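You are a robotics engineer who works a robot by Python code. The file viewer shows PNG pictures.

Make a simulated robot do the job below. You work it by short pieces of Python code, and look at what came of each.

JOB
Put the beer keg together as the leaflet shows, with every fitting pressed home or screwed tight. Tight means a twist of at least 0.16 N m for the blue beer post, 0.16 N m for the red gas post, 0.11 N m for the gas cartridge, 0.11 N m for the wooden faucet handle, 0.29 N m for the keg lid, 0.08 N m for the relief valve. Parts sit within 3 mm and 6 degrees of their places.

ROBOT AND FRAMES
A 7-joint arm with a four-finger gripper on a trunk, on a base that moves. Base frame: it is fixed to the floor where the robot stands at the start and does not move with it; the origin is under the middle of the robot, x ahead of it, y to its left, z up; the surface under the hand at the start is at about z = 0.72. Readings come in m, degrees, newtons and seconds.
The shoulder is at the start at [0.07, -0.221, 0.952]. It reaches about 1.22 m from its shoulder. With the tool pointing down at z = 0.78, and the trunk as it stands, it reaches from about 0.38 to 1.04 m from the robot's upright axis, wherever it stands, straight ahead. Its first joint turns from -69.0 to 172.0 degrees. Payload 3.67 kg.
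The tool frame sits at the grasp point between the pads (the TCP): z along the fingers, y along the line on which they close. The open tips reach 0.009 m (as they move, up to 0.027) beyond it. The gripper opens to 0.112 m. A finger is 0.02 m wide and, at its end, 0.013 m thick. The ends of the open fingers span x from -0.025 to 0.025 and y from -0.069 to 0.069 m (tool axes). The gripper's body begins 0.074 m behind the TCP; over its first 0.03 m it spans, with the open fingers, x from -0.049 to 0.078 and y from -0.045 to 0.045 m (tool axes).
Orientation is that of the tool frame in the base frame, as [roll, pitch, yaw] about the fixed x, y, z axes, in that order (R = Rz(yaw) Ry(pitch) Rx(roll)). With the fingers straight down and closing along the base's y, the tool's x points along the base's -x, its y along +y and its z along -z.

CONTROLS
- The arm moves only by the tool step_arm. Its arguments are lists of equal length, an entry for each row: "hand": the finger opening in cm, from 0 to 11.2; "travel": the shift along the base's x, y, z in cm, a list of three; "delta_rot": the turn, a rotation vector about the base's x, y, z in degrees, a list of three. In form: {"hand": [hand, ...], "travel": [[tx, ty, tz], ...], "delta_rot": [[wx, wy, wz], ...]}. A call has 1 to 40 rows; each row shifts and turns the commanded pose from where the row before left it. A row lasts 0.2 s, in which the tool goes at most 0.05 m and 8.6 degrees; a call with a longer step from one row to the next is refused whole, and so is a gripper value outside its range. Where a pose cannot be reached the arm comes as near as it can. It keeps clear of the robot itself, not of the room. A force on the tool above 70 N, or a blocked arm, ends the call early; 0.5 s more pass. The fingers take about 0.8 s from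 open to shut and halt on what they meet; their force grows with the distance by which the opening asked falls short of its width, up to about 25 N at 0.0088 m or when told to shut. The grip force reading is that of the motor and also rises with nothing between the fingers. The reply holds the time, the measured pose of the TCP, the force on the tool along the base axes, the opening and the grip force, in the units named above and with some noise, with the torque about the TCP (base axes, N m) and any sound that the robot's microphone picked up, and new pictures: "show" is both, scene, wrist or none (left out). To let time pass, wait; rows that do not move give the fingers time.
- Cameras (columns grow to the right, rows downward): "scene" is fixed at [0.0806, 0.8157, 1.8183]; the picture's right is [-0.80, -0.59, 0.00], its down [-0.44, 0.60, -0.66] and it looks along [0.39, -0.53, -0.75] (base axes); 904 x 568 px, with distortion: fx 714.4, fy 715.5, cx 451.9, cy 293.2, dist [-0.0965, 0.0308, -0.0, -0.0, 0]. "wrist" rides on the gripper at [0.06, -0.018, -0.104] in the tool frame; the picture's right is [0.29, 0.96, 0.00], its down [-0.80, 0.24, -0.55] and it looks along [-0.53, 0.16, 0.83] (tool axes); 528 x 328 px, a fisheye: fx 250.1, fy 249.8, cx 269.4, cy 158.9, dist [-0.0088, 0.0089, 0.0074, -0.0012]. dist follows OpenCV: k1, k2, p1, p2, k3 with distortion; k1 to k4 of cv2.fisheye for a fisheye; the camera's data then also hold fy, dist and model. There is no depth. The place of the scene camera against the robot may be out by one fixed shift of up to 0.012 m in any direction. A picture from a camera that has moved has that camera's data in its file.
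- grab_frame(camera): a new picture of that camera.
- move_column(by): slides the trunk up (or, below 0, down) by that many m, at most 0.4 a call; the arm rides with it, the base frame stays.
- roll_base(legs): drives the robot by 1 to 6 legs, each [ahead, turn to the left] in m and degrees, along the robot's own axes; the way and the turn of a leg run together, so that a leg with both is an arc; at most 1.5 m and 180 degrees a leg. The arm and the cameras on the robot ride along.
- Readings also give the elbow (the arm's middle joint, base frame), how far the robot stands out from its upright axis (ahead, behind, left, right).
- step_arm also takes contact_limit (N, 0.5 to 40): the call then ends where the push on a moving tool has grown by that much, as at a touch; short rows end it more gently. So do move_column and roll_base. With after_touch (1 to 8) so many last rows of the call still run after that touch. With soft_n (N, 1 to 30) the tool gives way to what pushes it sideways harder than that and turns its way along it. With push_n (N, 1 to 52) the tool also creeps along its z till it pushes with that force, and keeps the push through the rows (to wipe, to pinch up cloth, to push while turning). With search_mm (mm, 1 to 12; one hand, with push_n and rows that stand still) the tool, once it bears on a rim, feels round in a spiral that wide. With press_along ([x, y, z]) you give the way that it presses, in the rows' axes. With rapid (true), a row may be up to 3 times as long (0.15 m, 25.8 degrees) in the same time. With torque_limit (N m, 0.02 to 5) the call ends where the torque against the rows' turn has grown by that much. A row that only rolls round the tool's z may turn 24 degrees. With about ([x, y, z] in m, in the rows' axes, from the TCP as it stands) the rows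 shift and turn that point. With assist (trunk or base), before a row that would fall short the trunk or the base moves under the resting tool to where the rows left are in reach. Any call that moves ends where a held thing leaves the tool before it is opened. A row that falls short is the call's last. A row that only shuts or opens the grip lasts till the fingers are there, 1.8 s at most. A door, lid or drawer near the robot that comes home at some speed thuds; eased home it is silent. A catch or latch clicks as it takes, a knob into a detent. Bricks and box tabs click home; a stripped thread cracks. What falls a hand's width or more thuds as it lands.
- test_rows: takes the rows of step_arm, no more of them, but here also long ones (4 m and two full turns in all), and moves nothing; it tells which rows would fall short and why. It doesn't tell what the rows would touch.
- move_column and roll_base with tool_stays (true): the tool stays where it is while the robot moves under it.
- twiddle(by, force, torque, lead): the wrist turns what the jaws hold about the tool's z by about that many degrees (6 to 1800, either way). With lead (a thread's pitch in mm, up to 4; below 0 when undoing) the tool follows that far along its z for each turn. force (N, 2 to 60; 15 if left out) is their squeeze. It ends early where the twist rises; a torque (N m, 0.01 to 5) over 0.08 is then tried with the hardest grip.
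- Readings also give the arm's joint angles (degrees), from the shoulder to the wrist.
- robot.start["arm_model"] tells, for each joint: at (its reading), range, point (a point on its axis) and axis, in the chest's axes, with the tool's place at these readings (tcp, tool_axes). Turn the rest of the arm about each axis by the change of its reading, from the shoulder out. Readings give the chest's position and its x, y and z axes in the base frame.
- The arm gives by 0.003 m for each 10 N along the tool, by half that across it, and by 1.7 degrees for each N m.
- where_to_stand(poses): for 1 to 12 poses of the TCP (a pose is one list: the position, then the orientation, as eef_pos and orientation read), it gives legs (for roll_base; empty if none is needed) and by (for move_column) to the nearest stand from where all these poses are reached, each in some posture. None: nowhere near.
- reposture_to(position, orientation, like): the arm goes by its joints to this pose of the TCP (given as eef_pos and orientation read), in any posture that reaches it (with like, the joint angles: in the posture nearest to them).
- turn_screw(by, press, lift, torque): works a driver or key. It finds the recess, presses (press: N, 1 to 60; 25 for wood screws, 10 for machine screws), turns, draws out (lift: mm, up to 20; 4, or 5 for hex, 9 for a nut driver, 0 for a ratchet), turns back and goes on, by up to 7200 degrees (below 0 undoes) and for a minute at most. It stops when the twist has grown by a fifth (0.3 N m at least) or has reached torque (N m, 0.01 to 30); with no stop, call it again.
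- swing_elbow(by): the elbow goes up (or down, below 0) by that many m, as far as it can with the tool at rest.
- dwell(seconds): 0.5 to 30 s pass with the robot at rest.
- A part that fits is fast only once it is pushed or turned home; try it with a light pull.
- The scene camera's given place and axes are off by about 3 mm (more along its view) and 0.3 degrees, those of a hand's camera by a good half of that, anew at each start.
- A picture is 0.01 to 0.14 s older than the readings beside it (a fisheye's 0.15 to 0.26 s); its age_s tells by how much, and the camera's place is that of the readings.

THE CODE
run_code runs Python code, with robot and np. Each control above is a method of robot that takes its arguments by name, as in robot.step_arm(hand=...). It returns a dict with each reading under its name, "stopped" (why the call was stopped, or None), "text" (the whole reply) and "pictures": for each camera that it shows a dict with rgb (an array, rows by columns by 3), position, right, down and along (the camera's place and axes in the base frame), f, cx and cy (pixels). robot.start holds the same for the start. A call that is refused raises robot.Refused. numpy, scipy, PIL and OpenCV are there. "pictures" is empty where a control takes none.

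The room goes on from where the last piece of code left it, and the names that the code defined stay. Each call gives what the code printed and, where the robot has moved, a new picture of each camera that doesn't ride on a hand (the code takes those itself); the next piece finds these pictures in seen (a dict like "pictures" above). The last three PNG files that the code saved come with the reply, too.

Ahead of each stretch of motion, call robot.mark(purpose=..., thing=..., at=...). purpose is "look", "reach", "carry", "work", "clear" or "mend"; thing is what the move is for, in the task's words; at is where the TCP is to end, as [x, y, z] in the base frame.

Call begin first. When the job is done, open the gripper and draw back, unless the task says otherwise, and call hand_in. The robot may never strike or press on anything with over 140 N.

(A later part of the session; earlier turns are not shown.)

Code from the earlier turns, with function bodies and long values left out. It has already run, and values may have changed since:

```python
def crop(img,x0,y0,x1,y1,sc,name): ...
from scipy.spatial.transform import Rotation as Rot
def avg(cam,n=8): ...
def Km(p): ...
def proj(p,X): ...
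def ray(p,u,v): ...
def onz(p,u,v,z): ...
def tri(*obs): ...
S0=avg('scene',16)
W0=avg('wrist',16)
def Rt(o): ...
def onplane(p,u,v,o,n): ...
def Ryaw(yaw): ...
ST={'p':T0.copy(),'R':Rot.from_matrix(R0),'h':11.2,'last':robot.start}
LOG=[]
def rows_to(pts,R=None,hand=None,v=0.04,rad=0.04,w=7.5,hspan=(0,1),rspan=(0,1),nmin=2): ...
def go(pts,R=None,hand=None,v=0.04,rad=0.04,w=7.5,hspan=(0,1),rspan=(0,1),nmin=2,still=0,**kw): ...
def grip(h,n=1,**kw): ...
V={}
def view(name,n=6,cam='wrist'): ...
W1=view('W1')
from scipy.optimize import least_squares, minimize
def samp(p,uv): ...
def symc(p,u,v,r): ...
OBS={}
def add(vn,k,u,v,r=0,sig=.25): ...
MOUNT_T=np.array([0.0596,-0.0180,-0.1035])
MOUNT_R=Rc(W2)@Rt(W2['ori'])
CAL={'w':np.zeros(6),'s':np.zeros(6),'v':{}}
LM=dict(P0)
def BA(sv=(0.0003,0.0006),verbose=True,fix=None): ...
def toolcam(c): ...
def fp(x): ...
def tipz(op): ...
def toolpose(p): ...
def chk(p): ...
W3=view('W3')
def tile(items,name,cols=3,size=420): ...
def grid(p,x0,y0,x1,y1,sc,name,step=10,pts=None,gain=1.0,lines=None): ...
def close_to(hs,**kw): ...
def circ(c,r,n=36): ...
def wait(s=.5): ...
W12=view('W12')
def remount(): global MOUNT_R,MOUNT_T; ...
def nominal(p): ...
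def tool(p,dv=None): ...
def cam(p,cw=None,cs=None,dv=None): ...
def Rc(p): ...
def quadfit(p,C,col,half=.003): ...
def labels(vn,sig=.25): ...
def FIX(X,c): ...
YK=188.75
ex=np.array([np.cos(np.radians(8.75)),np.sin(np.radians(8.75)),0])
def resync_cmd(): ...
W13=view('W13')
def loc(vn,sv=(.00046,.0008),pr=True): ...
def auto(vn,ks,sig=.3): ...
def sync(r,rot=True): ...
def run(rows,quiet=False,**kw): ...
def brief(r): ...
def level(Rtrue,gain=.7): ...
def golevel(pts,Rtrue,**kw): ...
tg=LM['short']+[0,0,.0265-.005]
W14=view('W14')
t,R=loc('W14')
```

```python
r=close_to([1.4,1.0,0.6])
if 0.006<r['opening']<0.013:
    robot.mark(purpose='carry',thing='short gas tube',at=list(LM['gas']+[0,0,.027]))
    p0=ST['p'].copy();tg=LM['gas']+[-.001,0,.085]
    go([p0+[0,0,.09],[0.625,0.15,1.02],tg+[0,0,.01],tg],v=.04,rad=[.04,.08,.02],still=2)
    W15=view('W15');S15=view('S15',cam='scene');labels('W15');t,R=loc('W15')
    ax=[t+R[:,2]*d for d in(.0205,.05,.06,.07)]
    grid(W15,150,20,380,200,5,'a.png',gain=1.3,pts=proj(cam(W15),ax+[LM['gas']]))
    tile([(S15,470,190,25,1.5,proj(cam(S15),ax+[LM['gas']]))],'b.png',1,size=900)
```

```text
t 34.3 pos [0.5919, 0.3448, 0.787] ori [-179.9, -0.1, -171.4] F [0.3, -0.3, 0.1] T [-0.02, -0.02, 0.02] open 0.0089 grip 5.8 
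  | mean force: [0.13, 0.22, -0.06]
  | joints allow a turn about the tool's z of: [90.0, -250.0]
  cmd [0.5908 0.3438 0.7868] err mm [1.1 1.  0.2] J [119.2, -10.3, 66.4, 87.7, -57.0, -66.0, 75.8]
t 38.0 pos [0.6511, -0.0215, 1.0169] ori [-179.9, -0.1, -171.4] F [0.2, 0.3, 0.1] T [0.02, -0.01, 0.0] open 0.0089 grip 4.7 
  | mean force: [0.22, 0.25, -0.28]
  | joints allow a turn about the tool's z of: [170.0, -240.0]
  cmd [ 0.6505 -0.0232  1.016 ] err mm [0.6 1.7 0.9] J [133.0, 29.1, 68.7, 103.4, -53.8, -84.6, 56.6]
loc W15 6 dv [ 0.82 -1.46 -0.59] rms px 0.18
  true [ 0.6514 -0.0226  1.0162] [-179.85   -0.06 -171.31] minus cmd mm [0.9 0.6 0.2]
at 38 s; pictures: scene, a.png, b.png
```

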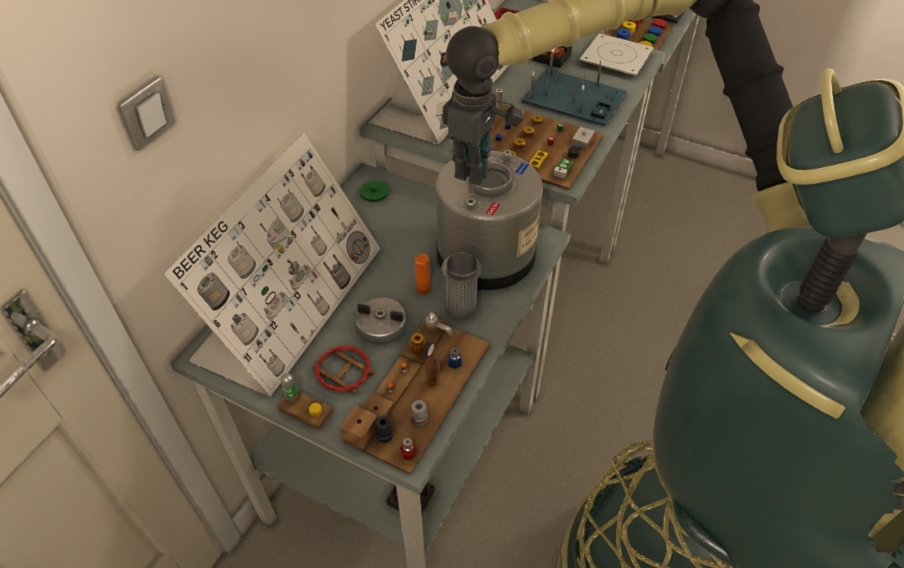

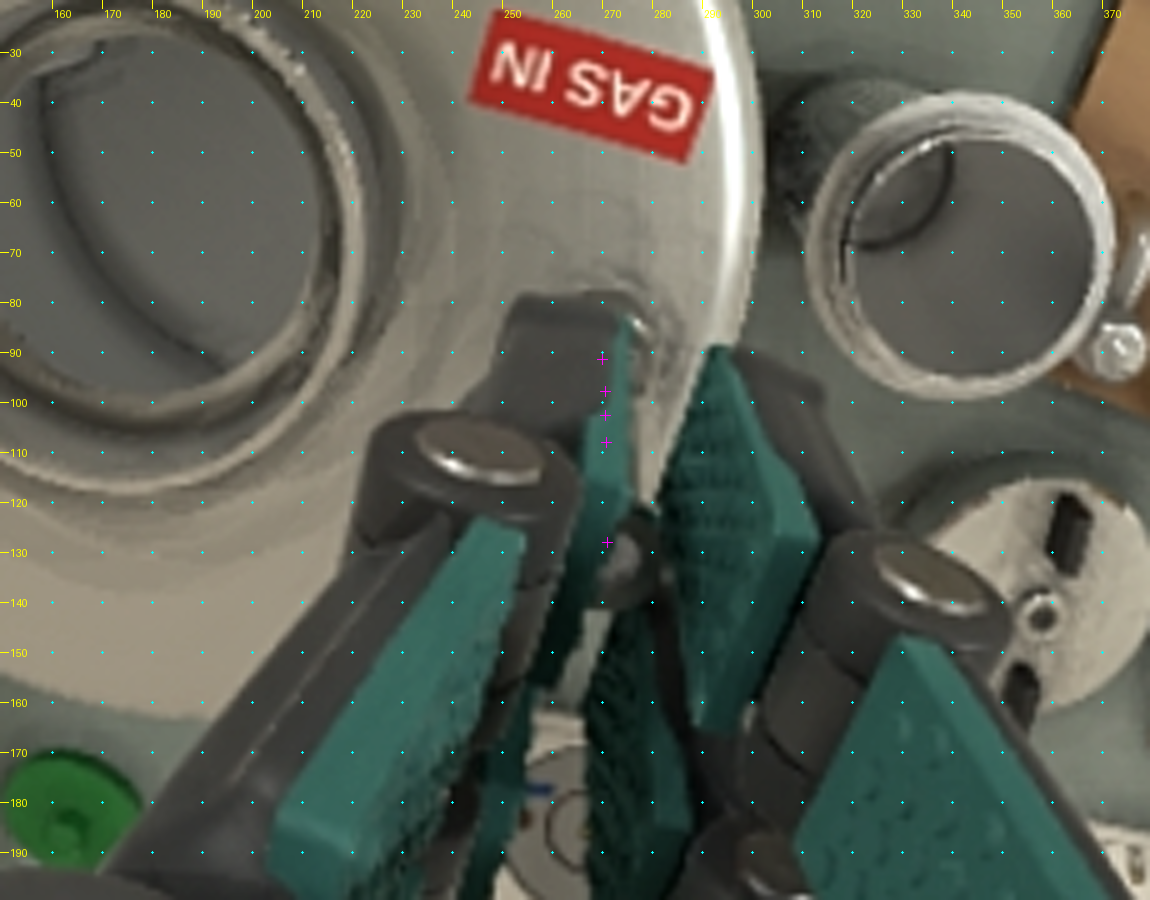

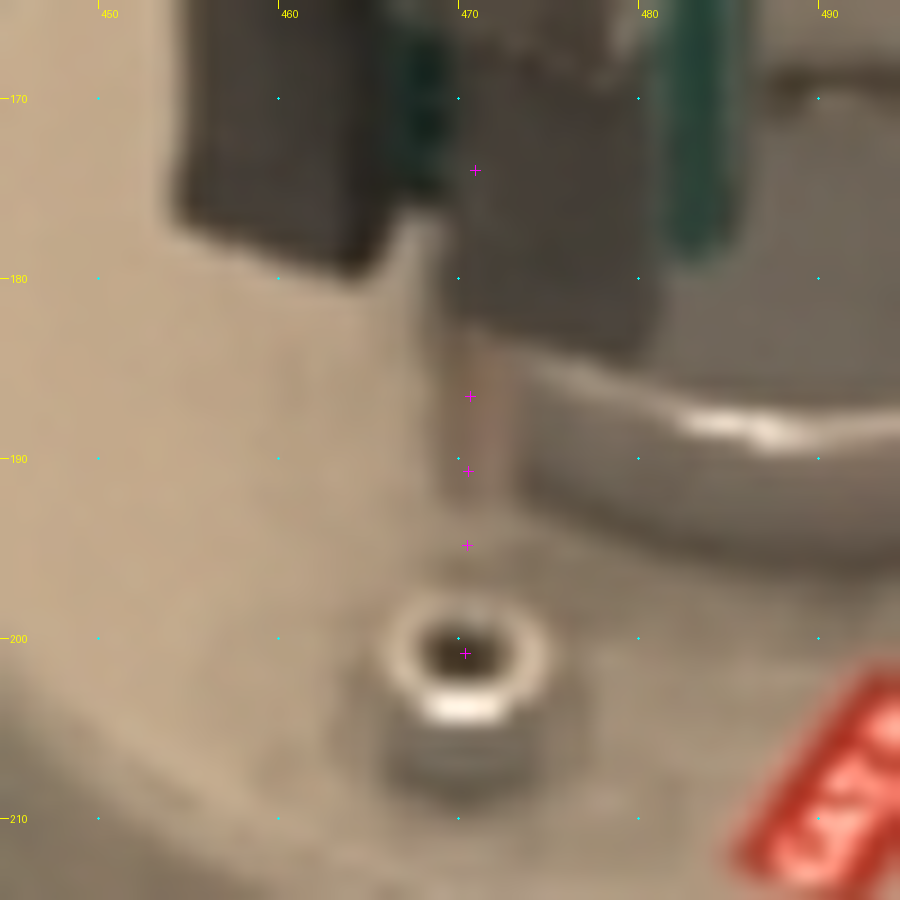

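```python
def aim(t,R,local,target): return np.array(target)-(t+R@np.array(local))
d=aim(t,R,[0,0,.0605],LM['gas']+[0,0,.004]);go(ST['p']+d,v=.01,still=2)
W16=view('W16');labels('W16');t,R=loc('W16')
d=aim(t,R,[0,0,.0605],LM['gas']);print('offset',d*1e3)
p0=ST['p']+[d[0],d[1],0]
r=go([p0+[0,0,-.001],p0+[0,0,d[2]-.037]],v=.003,rad=.001,contact_limit=2.5)
W17=view('W17');labels('W17');t,R=loc('W17');S17=view('S17',cam='scene')
tile([(S17,470,195,25,1.5,None),(W17,275,115,50,1.5,None)],'b.png',2,size=700)
```

```text
t 39.3 pos [0.6521, -0.0222, 0.9955] ori [-179.9, -0.1, -171.4] F [0.5, -0.3, -0.3] T [0.0, 0.0, 0.0] open 0.0089 grip 5.2 
  | mean force: [0.0, 0.07, -0.15]
  | joints allow a turn about the tool's z of: [170.0, -240.0]
  cmd [ 0.6506 -0.0237  0.9954] err mm [1.5 1.5 0.1] J [131.9, 29.4, 68.1, 104.6, -55.1, -83.2, 57.2]
loc W16 6 dv [-0.1   0.01 -0.14] rms px 0.11
  true [ 0.6519 -0.0228  0.9951] [-179.88   -0.02 -171.36] minus cmd mm [ 1.3  0.9 -0.2]
offset [-0.4481 -0.3036 -3.6073]
t 42.8 pos [0.6518, -0.0231, 0.9604] ori [180.0, -0.1, -171.4] F [-1.2, 2.0, 1.1] T [0.03, -0.03, 0.0] open 0.0089 grip 5.3 STOP
  | joints allow a turn about the tool's z of: [170.0, -240.0]
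  | stopped in row 15: the force on the tool changed by as much as was asked; the commanded pose now lies on the row's line, as far along as the tool got
  cmd [ 0.6502 -0.024   0.9604] err mm [1.6 0.9 0. ] J [130.4, 29.6, 66.6, 106.7, -57.0, -80.3, 58.2]
loc W17 6 dv [-0.03 -0.36 -0.5 ] rms px 0.2
  true [ 0.6515 -0.0236  0.9598] [-179.96   -0.03 -171.33] minus cmd mm [ 1.4  0.4 -0.5]
at 43 s; pictures: scene, b.png
```

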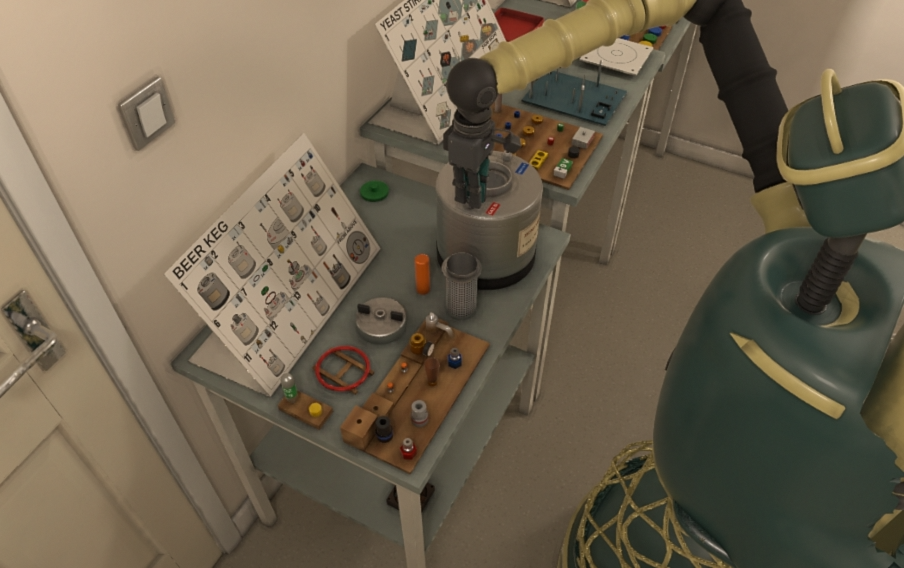

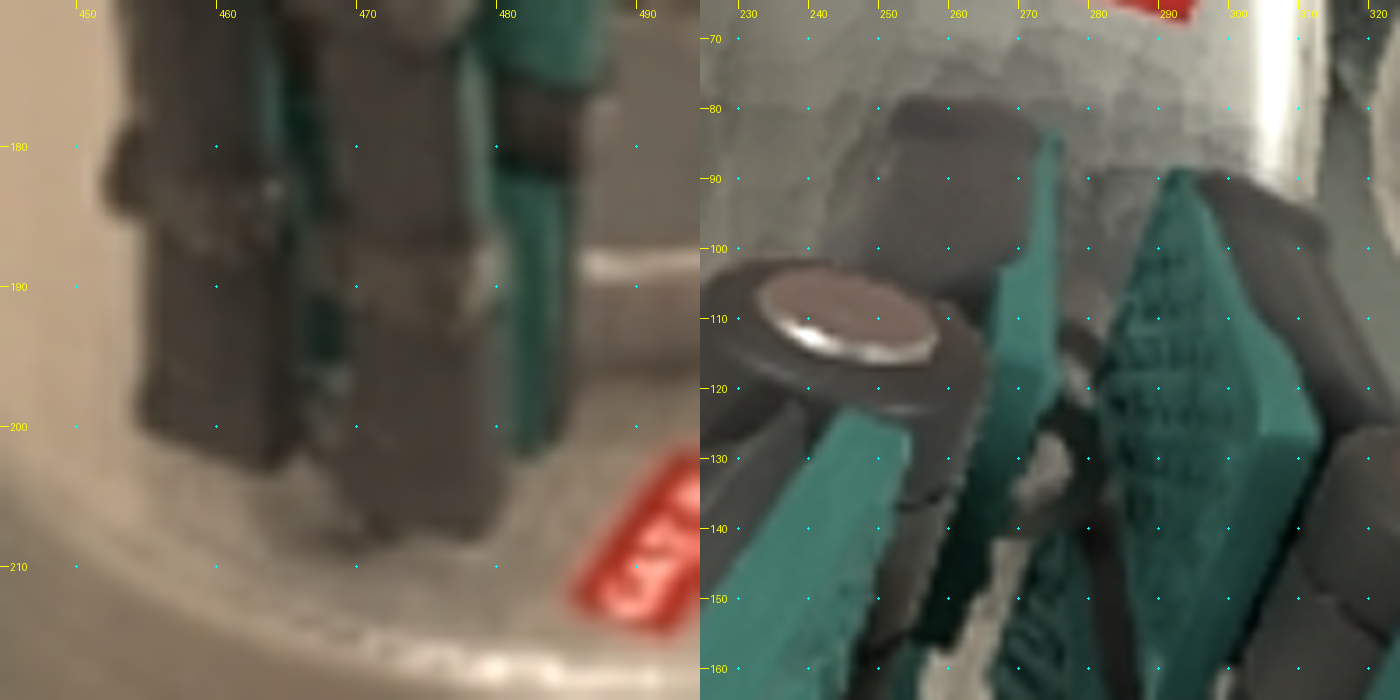

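```python
def release(h,up=.025,pre=2):
    h0=ST['last']['opening']*100
    hs=list(np.linspace(h0,h,pre+1)[1:]);rows=dict(hand=hs,travel=[[0,0,.03]]*pre,delta_rot=[[0,0,0]]*pre)
    n=max(3,int(np.ceil(up/.02))+1);wv=np.sin(np.pi*(np.arange(n)+.5)/n);wv=wv/wv.sum()*up*100
    for x in list(wv)+[0]: rows['hand'].append(h);rows['travel'].append([0,0,float(x)]);rows['delta_rot'].append([0,0,0])
    return run(rows)
robot.mark(purpose='clear',thing='short gas tube',at=list(ST['p']+[0,0,.025]))
release(2.4)
W18=view('W18');labels('W18');t,R=loc('W18')
q=cam(W18)
grid(W18,230,70,310,150,9,'a.png',gain=1.3,pts=proj(q,[LM['gas']]),lines=[proj(q,circ(LM['gas'],.008))])
q=cam(W14)
tile([(W14,194,90,20,1.6,proj(q,[LM['pop1']])),(W13,207,72,16,1.6,None),(W13,152,62,16,1.6,None),(S0,390,387,10,1.6,None),(S0,404,368,10,1.6,None),(W0,399,75,8,1.5,None)],'b.png',3,size=480)
```

```text
t 44.7 pos [0.6509, -0.0243, 0.9851] ori [180.0, 0.0, -171.2] F [0.0, 1.4, 0.1] T [-0.01, -0.04, 0.0] open 0.0242 grip 0.2 
  | joints allow a turn about the tool's z of: [170.0, -240.0]
  cmd [ 0.6502 -0.024   0.986 ] err mm [ 0.7 -0.3 -0.9] J [132.0, 29.4, 67.1, 105.4, -55.2, -81.8, 57.2]
loc W18 6 dv [ 0.71  0.11 -1.79] rms px 0.18
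  true [ 0.6518 -0.0233  0.984 ] [ 179.95   -0.01 -171.24] minus cmd mm [ 1.6  0.7 -2. ]
at 45 s; pictures: scene, a.png, b.png
```

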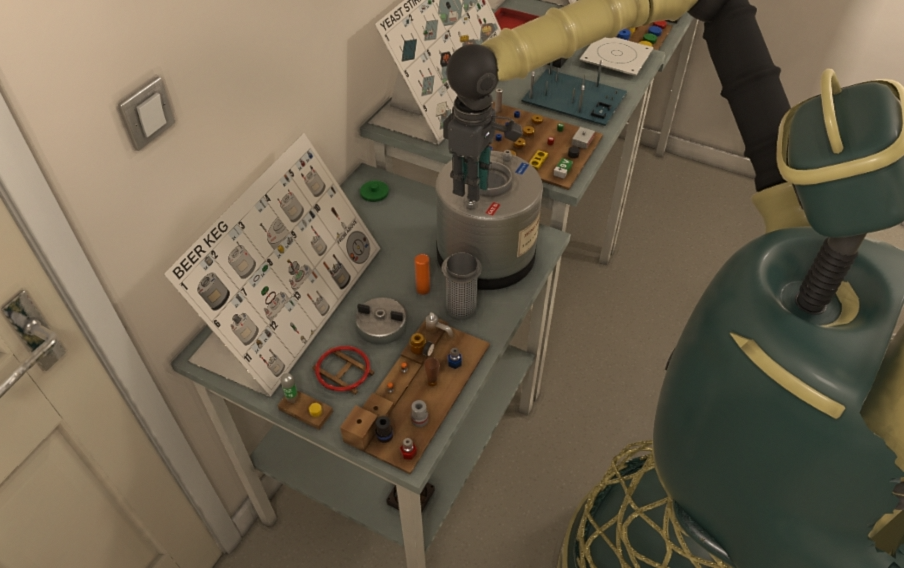

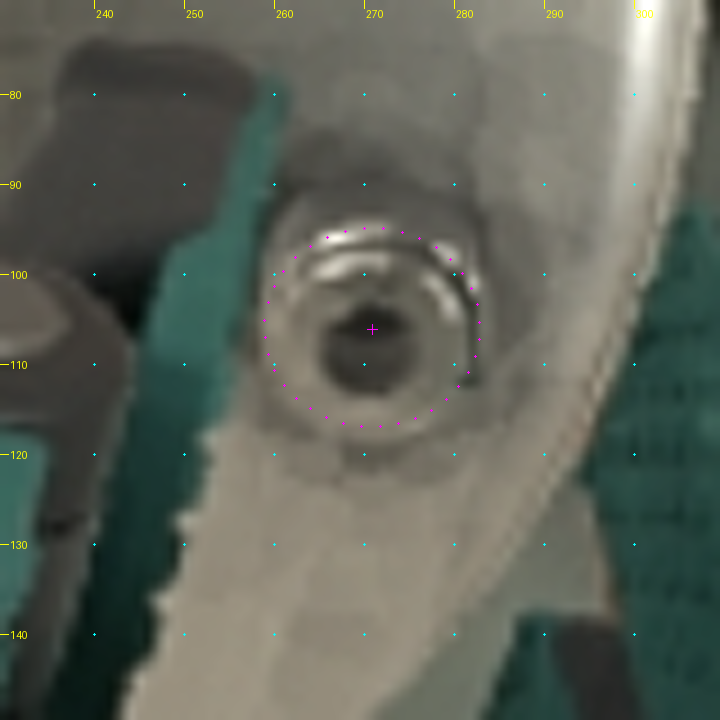

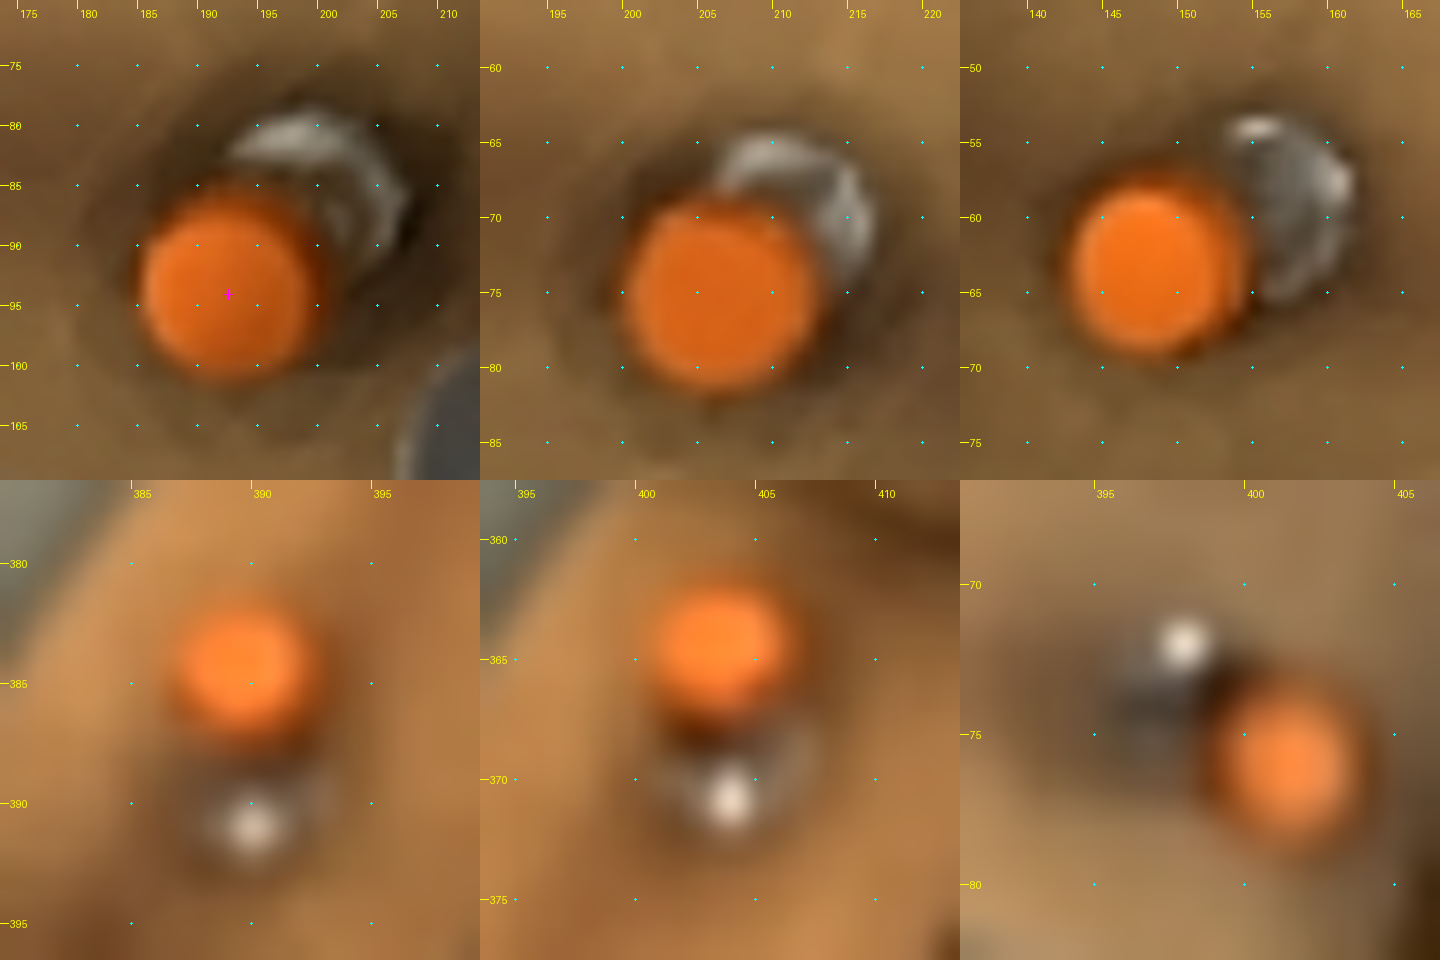

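```python
LM['gasfl']=LM['gas']+[0,0,.0028];add('W18','gasfl',270.6,108.2,r=7)
add('W14','pop1',192.3,94.3,sig=.4);add('W13','pop1',206.2,75.6,sig=.3);add('W13','pop2',147.7,63.6,sig=.4)
FIX0=FIX
def FIX(X,c): return np.r_[FIX0(X,c),(X['gasfl'][:2]-X['gas'][:2])/.0005,(X['gasfl'][2]-X['beerfl'][2])/.0002]
BA(fix=FIX,sv=(.0005,.0008),verbose=False)
for k in('pop1','pop2','gas','beer','gasfl','beerfl'): print(k,LM[k])
print('collar',tri((cam(W13),210.7,70.2),(cam(S0),390,390),(cam(W14),199.5,86.7)),tri((cam(W13),156,59.7),(cam(S0),403.9,369.8)))
OFFP=.018
tg=LM['pop2']+ex*OFFP+[-.001,-.001,.06]
robot.mark(purpose='reach',thing='first poppet',at=list(LM['pop2']+ex*OFFP+[0,0,.0185]))
go([ST['p']+[0,0.01,.02],[0.635,0.13,0.99],tg+[0,0,.07],tg],hand=2.2,v=.045,rad=[.02,.08,.05],still=2)
W19=view('W19');auto('W19',dict(pop2=.0045,pop1=.0045,reg=.007));t,R=loc('W19')
grid(W19,170,10,380,170,6,'a.png',gain=1.5,pts=proj(cam(W19),[LM[k] for k in('reg','pop1','pop2')]))
```

```text
cost 68.9 n 173 w mm [ 0.2456 -0.74   -0.1464] deg [ 0.1585 -0.0661  0.0039] sd [0.4638 0.3812 0.8286]
s mm [-3.9004  0.5396  0.2914] deg [ 0.1121 -0.0562  0.0153]
pop1 [0.5984 0.2957 0.7489]
pop2 [0.6062 0.2466 0.749 ]
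gas [ 0.6513 -0.0232  0.9314]
beer [ 0.6763 -0.1855  0.9314]
gasfl [ 0.6515 -0.0232  0.9344]
beerfl [ 0.6766 -0.1856  0.9344]
collar (array([0.5995, 0.2954, 0.729 ]), [array([0. , 0.5]), array([-0. , -0.1]), array([ 0.1, -0.7])]) (array([0.6085, 0.2442, 0.7267]), [array([-0. , -0.1]), array([-0.,  0.])])
t 47.3 pos [0.6238, 0.2494, 0.8077] ori [-179.9, 0.1, -171.2] F [-1.0, 0.8, 0.5] T [0.01, -0.03, 0.01] open 0.0226 grip 0.1 
  | mean force: [-0.08, -0.05, -0.16]
  | joints allow a turn about the tool's z of: [120.0, -250.0]
  cmd [0.623  0.2483 0.809 ] err mm [ 0.8  1.1 -1.3] J [120.8, -0.1, 65.3, 94.8, -58.5, -66.4, 72.6]
loc W19 3 dv [ 0.32  0.39 -0.04] rms px 0.21
  true [0.6236 0.2497 0.8078] [-179.87    0.11 -171.26] minus cmd mm [ 0.6  1.4 -1.2]
at 47 s; pictures: scene, a.png
```

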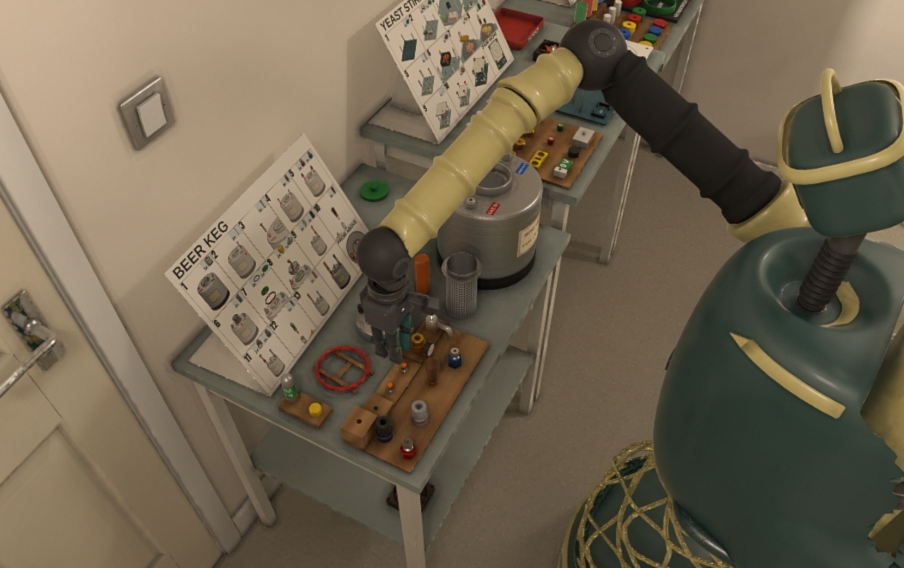

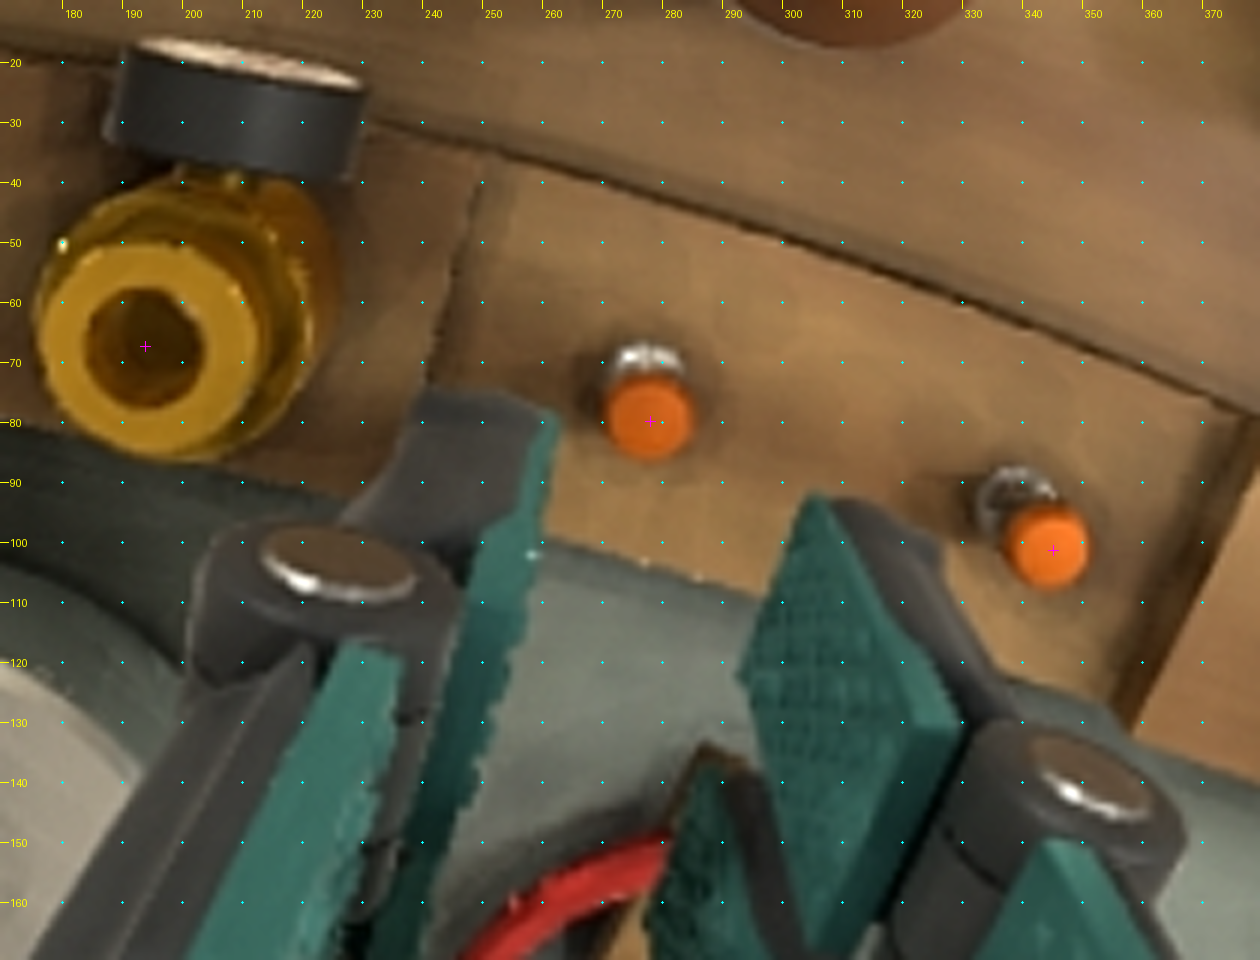

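```python
d=aim(t,R,[OFFP,0,.0185],LM['pop2']);golevel(ST['p']+d,R,hand=1.9,v=.015,still=1)
W20=view('W20');auto('W20',dict(pop2=.0045,pop1=.0045,reg=.007));t,R=loc('W20');print('part in tool mm',R.T@(LM['pop2']-t)*1e3)
r=close_to([1.4,1.0,0.6])
W21=view('W21');auto('W21',dict(pop1=.0045,reg=.007));t,R=loc('W21');print('part in tool mm',R.T@(LM['pop2']-t)*1e3)
tile([(W20,280,100,35,1.6,proj(cam(W20),[LM['pop2']])),(W21,280,100,35,1.6,proj(cam(W21),[LM['pop2']]))],'a.png',2,size=700)
```

```text
t 49.2 pos [0.625, 0.2485, 0.7677] ori [-179.9, 0.0, -171.2] F [0.1, 0.2, 0.0] T [0.02, -0.01, -0.01] open 0.019 grip 0.0 
  | joints allow a turn about the tool's z of: [120.0, -250.0]
  cmd [0.6234 0.2479 0.7687] err mm [ 1.6  0.6 -1. ] J [118.4, -0.8, 63.7, 95.3, -60.9, -64.2, 73.7]
no pop2 [283.3584  99.8719] [281.8966  96.0071]
loc W20 2 dv [-0.11  0.73 -0.65] rms px 0.31
  true [0.6245 0.2491 0.7674] [-179.88   -0.01 -171.24] minus cmd mm [ 1.1  1.2 -1.3]
part in tool mm [18.452   0.2538 18.4057]
t 50.4 pos [0.6252, 0.2483, 0.7676] ori [-179.9, 0.0, -171.2] F [-0.9, -0.1, 0.2] T [0.0, 0.0, 0.04] open 0.0101 grip 12.9 
  | mean force: [-0.13, -0.16, 0.17]
  | joints allow a turn about the tool's z of: [120.0, -250.0]
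  cmd [0.6234 0.2479 0.7687] err mm [ 1.8  0.4 -1.1] J [118.4, -0.8, 63.7, 95.2, -60.9, -64.2, 73.6]
loc W21 2 dv [-0.07  0.75 -0.55] rms px 0.2
  true [0.6247 0.249  0.7674] [-179.88   -0.03 -171.22] minus cmd mm [ 1.4  1.  -1.3]
part in tool mm [18.6738  0.4691 18.4481]
at 50 s; pictures: scene, a.png
```

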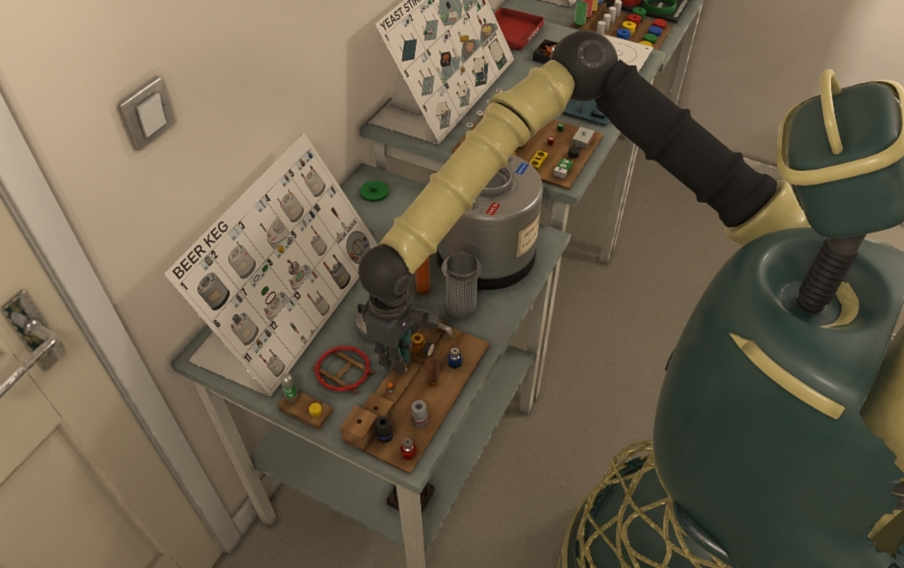

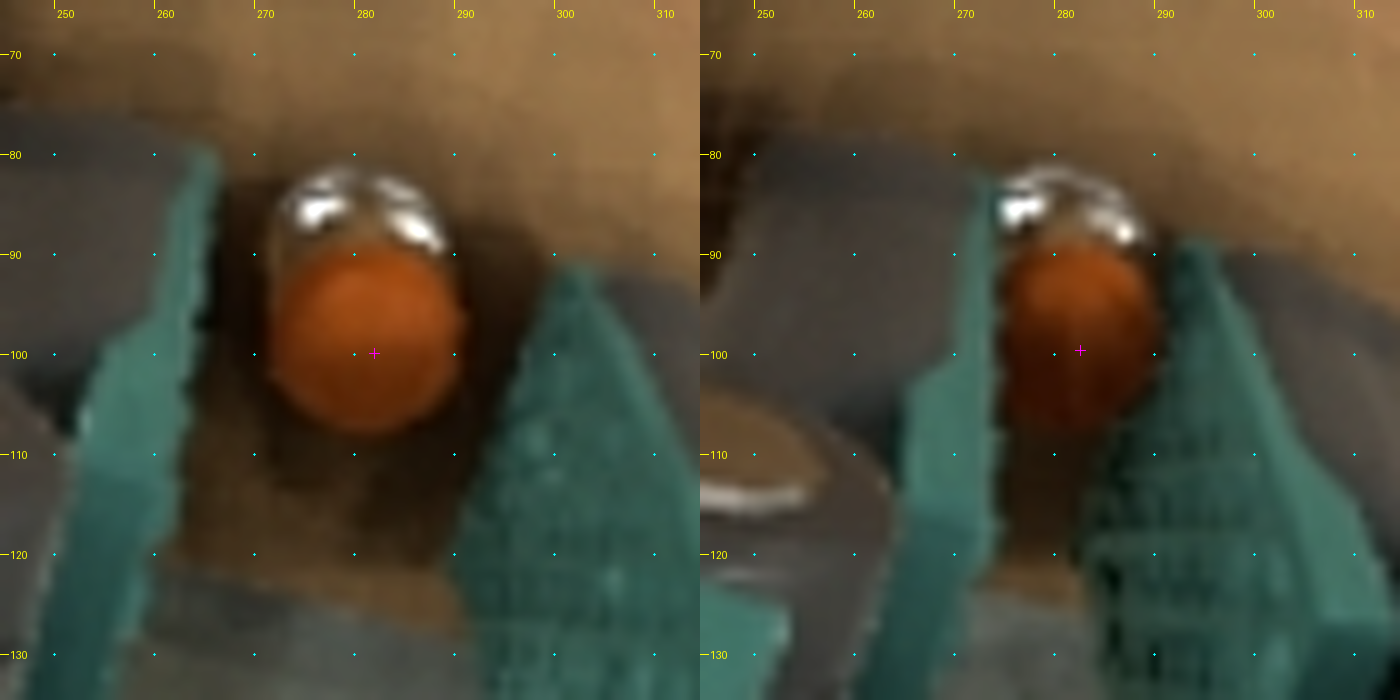

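```python
def intool(u,v,z):
    q={k:W0[k] for k in('f','fy','cx','cy','dist','model')};c=CAL['w'];M=Rot.from_rotvec(c[3:]).as_matrix()@MOUNT_R
    q['position']=MOUNT_T+c[:3];q['right'],q['down'],q['along']=M;return onz(q,u,v,z)
print(intool(281,99.6,.0184),[intool(280.3,90.2,z) for z in(.033,.036,.039)])
robot.mark(purpose='carry',thing='first poppet',at=list(LM['beerfl']+ex*OFFP+[0,0,.038]))
p0=ST['p'].copy();tg=LM['beerfl']+ex*.0185+[-.0012,-.0005,.063]
go([p0+[0,0,.08],[0.645,0.12,1.015],tg+[0,0,.018],tg],v=.045,rad=[.04,.08,.02],still=2)
W22=view('W22');S22=view('S22',cam='scene');labels('W22');t,R=loc('W22')
ax=[t+R@[.0187,0,z] for z in(.0184,.036,.046)]
tile([(W22,280,90,25,1.5,proj(cam(W22),ax+[LM['beerfl']])),(S22,507,145,15,1.5,proj(cam(S22),ax+[LM['beerfl']]))],'a.png',2,size=720)
```

```text
[ 0.0185 -0.0003  0.0184] [array([ 0.0189, -0.0002,  0.033 ]), array([0.018 , 0.0002, 0.036 ]), array([0.0171, 0.0006, 0.039 ])]
t 54.7 pos [0.6945, -0.1818, 0.9974] ori [-179.9, 0.0, -171.2] F [0.3, -0.7, -0.2] T [-0.03, 0.01, 0.0] open 0.0101 grip 12.1 
  | mean force: [-0.3, 0.11, -0.07]
  | joints allow a turn about the tool's z of: [190.0, -220.0]
  cmd [ 0.6937 -0.1833  0.9974] err mm [0.8 1.5 0. ] J [132.4, 42.2, 64.1, 103.0, -59.7, -88.4, 44.4]
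loc W22 8 dv [-0.69 -1.72 -0.11] rms px 0.13
  true [ 0.6944 -0.1835  0.9975] [-179.88    0.02 -171.24] minus cmd mm [ 0.7 -0.3  0.2]
at 55 s; pictures: scene, a.png
```

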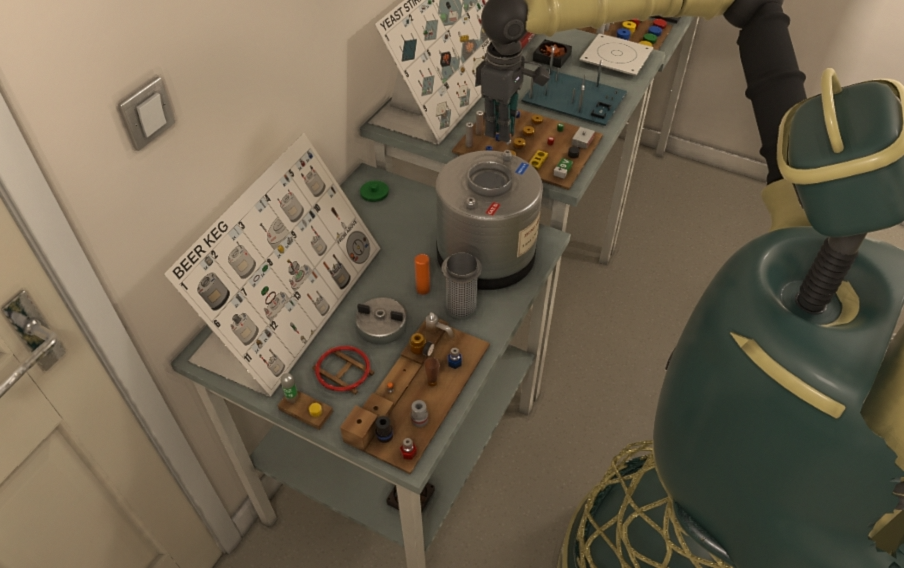

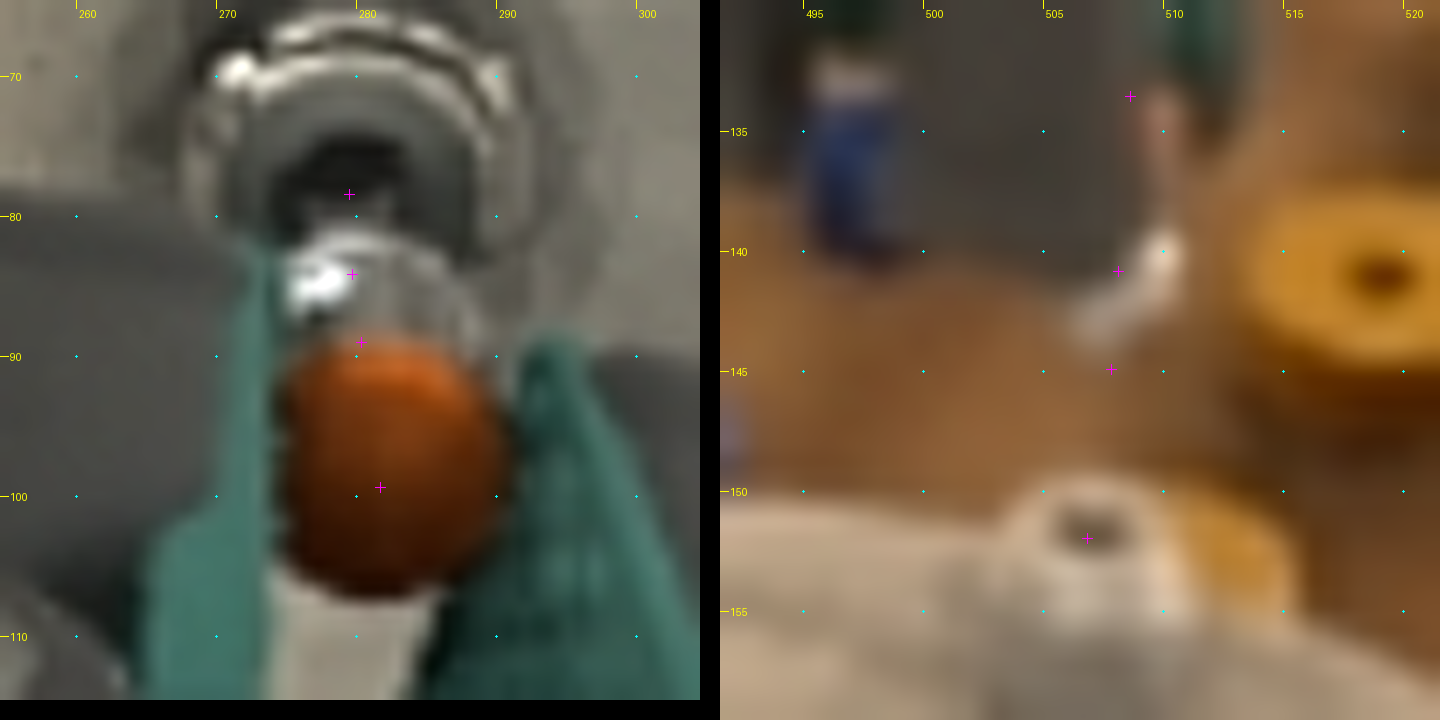

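```python
d=aim(t,R,[.0185,-.0002,.036],LM['beerfl']);print(d*1e3)
p0=ST['p']+[d[0],d[1],0]
r=go([p0+[0,0,-.008],p0+[0,0,d[2]-.004]],v=.003,rad=.003,contact_limit=2.0)
W23=view('W23');labels('W23');t,R=loc('W23');print('flange in tool',R.T@(LM['beerfl']-t)*1e3)
tile([(W23,280,90,25,1.7,proj(cam(W23),[LM['beerfl']]))],'a.png',1,size=720)
```

```text
[  0.4617   1.0242 -27.1477]
t 57.2 pos [0.6952, -0.1814, 0.9776] ori [-179.9, 0.0, -171.2] F [0.5, 1.0, 0.2] T [0.01, -0.01, 0.01] open 0.0101 grip 12.2 STOP
  | joints allow a turn about the tool's z of: [190.0, -220.0]
  | stopped in row 10: the force on the tool changed by as much as was asked; the commanded pose now lies on the row's line, as far along as the tool got
  cmd [ 0.6942 -0.1822  0.9776] err mm [ 1.   0.8 -0. ] J [131.8, 42.3, 62.9, 104.0, -60.5, -86.6, 44.7]
loc W23 8 dv [-0.41 -0.08 -0.09] rms px 0.12
  true [ 0.6954 -0.1813  0.9774] [-179.89   -0.06 -171.23] minus cmd mm [ 1.2  1.  -0.2]
flange in tool [19.1383 -1.3078 43.0272]
at 58 s; pictures: scene, a.png
```

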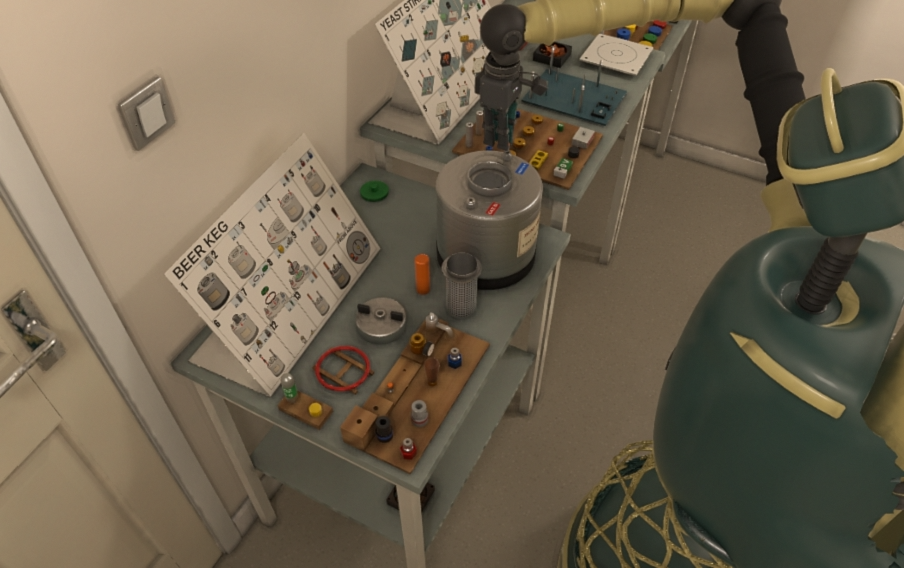

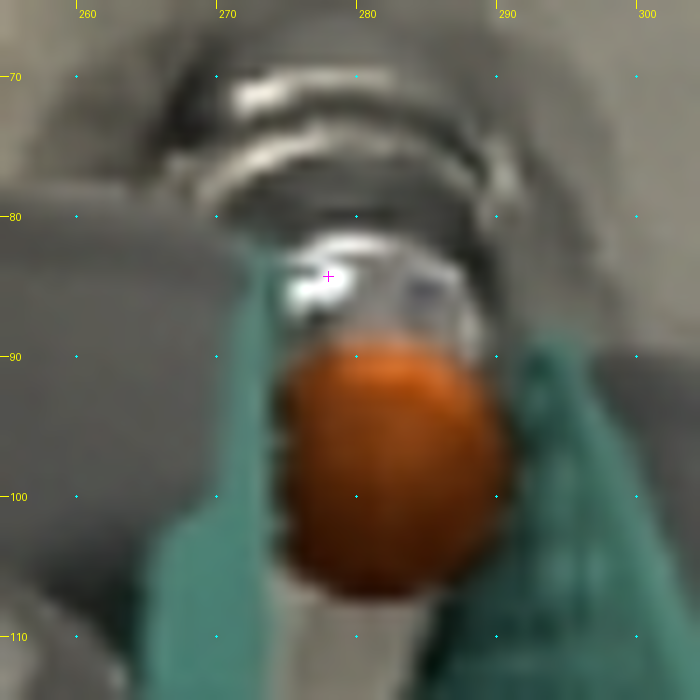

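```python
d=aim(t,R,[.0185,-.0002,.036],LM['beerfl']);print(d*1e3)
p0=ST['p']+[d[0],d[1],0]
r=go([p0+[0,0,.0],p0+[0,0,d[2]-.003]],v=.0015,rad=.0005,contact_limit=2.5)
W24=view('W24');labels('W24');t,R=loc('W24');print('flange in tool',R.T@(LM['beerfl']-t)*1e3)
tile([(W24,280,90,25,1.7,proj(cam(W24),[LM['beerfl']]))],'a.png',1,size=720)
```

```text
[-0.4669 -1.2064 -7.0245]
t 59.8 pos [0.6942, -0.1824, 0.9724] ori [-179.8, 0.0, -171.3] F [-0.8, 0.1, 0.7] T [0.0, 0.01, 0.02] open 0.0101 grip 12.1 STOP
  | joints allow a turn about the tool's z of: [190.0, -220.0]
  | stopped in row 8: the force on the tool changed by as much as was asked; the commanded pose now lies on the row's line, as far along as the tool got
  cmd [ 0.6937 -0.1834  0.9724] err mm [0.5 1.  0. ] J [131.8, 42.5, 62.5, 104.4, -60.7, -86.1, 44.7]
loc W24 8 dv [ 0.5  -0.31  0.3 ] rms px 0.12
  true [ 0.6949 -0.1828  0.9717] [-179.88   -0.06 -171.24] minus cmd mm [ 1.2  0.6 -0.7]
flange in tool [18.4131  0.1671 37.3513]
at 60 s; pictures: scene, a.png
```

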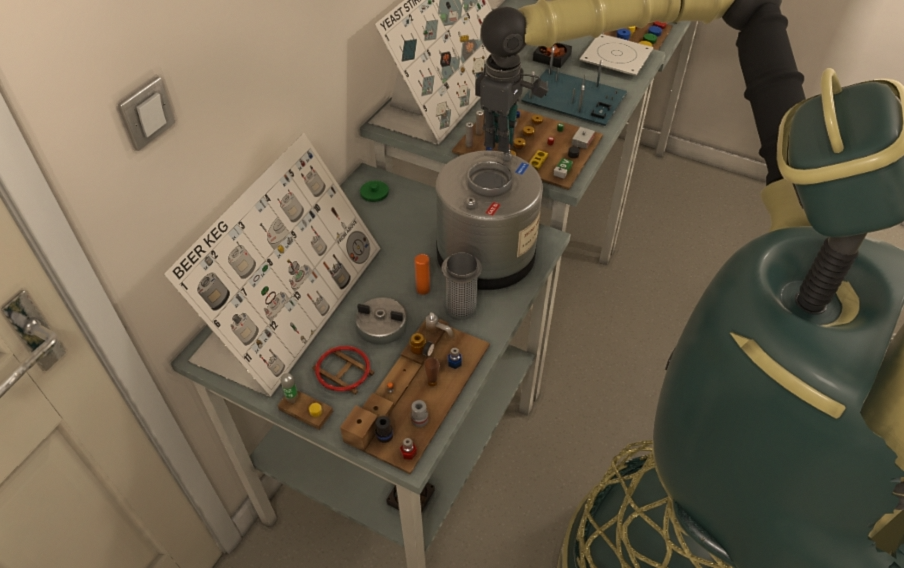

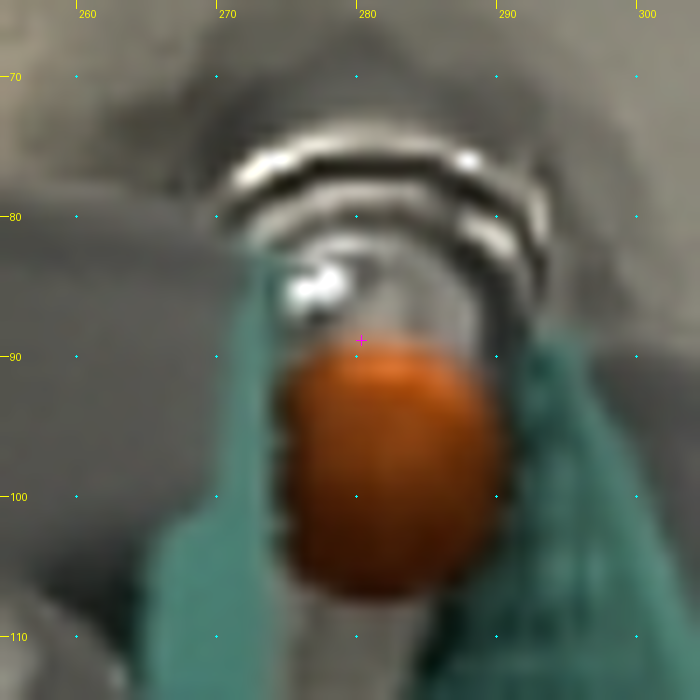

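```python
robot.mark(purpose='clear',thing='first poppet',at=list(ST['p']+[0,0,.03]))
release(2.2,up=.03)
W25=view('W25');labels('W25');t,R=loc('W25')
pp=[LM['beerfl'],LM['beerfl']+[0,0,.019]]
robot.mark(purpose='reach',thing='second poppet',at=list(LM['pop1']+ex*OFFP+[0,0,.0185]))
tg=LM['pop1']+ex*OFFP+[-.001,-.001,.05]
go([ST['p']+[0,0.01,.015],[0.635,0.15,1.0],tg+[0,0,.08],tg],hand=2.2,v=.045,rad=[.015,.08,.05],still=2)
W26=view('W26');S26=view('S26',cam='scene');auto('W26',dict(pop1=.0045,black=.008,reg=.007));t,R=loc('W26')
tile([(W25,280,80,25,1.5,proj(cam(W25),pp)),(S26,507,149,12,1.5,proj(cam(S26),pp)),(W26,280,85,25,1.5,proj(cam(W26),[LM['pop1']]))],'a.png',3,size=500)
```

```text
t 61.6 pos [0.6942, -0.1823, 1.0027] ori [-179.9, 0.0, -171.3] F [-1.0, -0.2, -0.6] T [0.0, -0.02, 0.0] open 0.0215 grip 0.1 
  | joints allow a turn about the tool's z of: [190.0, -220.0]
  cmd [ 0.6937 -0.1834  1.003 ] err mm [ 0.5  1.1 -0.3] J [133.7, 41.8, 62.8, 102.6, -58.6, -88.0, 43.8]
loc W25 6 dv [ 0.17 -0.76 -1.9 ] rms px 0.16
  true [ 0.6947 -0.1824  1.0009] [-179.93   -0.01 -171.28] minus cmd mm [ 1.   1.  -2.1]
t 65.9 pos [0.6161, 0.2981, 0.7988] ori [-179.8, 0.0, -171.3] F [0.5, 0.2, 0.2] T [-0.02, -0.04, -0.03] open 0.0215 grip 0.0 
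  | mean force: [0.22, 0.11, -0.19]
  | joints allow a turn about the tool's z of: [110.0, -250.0]
  cmd [0.6152 0.2975 0.7989] err mm [ 0.9  0.6 -0.1] J [120.1, -5.5, 65.4, 90.2, -57.0, -66.1, 73.0]
no pop1 [280.1315  83.1081] [278.8898  79.7043]
no reg [115.8466  56.2374] [112.6907  54.8471]
loc W26 1 dv [0.67 0.37 0.22] rms px 0.17
  true [0.6173 0.2984 0.7993] [-179.91   -0.02 -171.3 ] minus cmd mm [2.1 0.9 0.4]
at 66 s; pictures: scene, a.png
```

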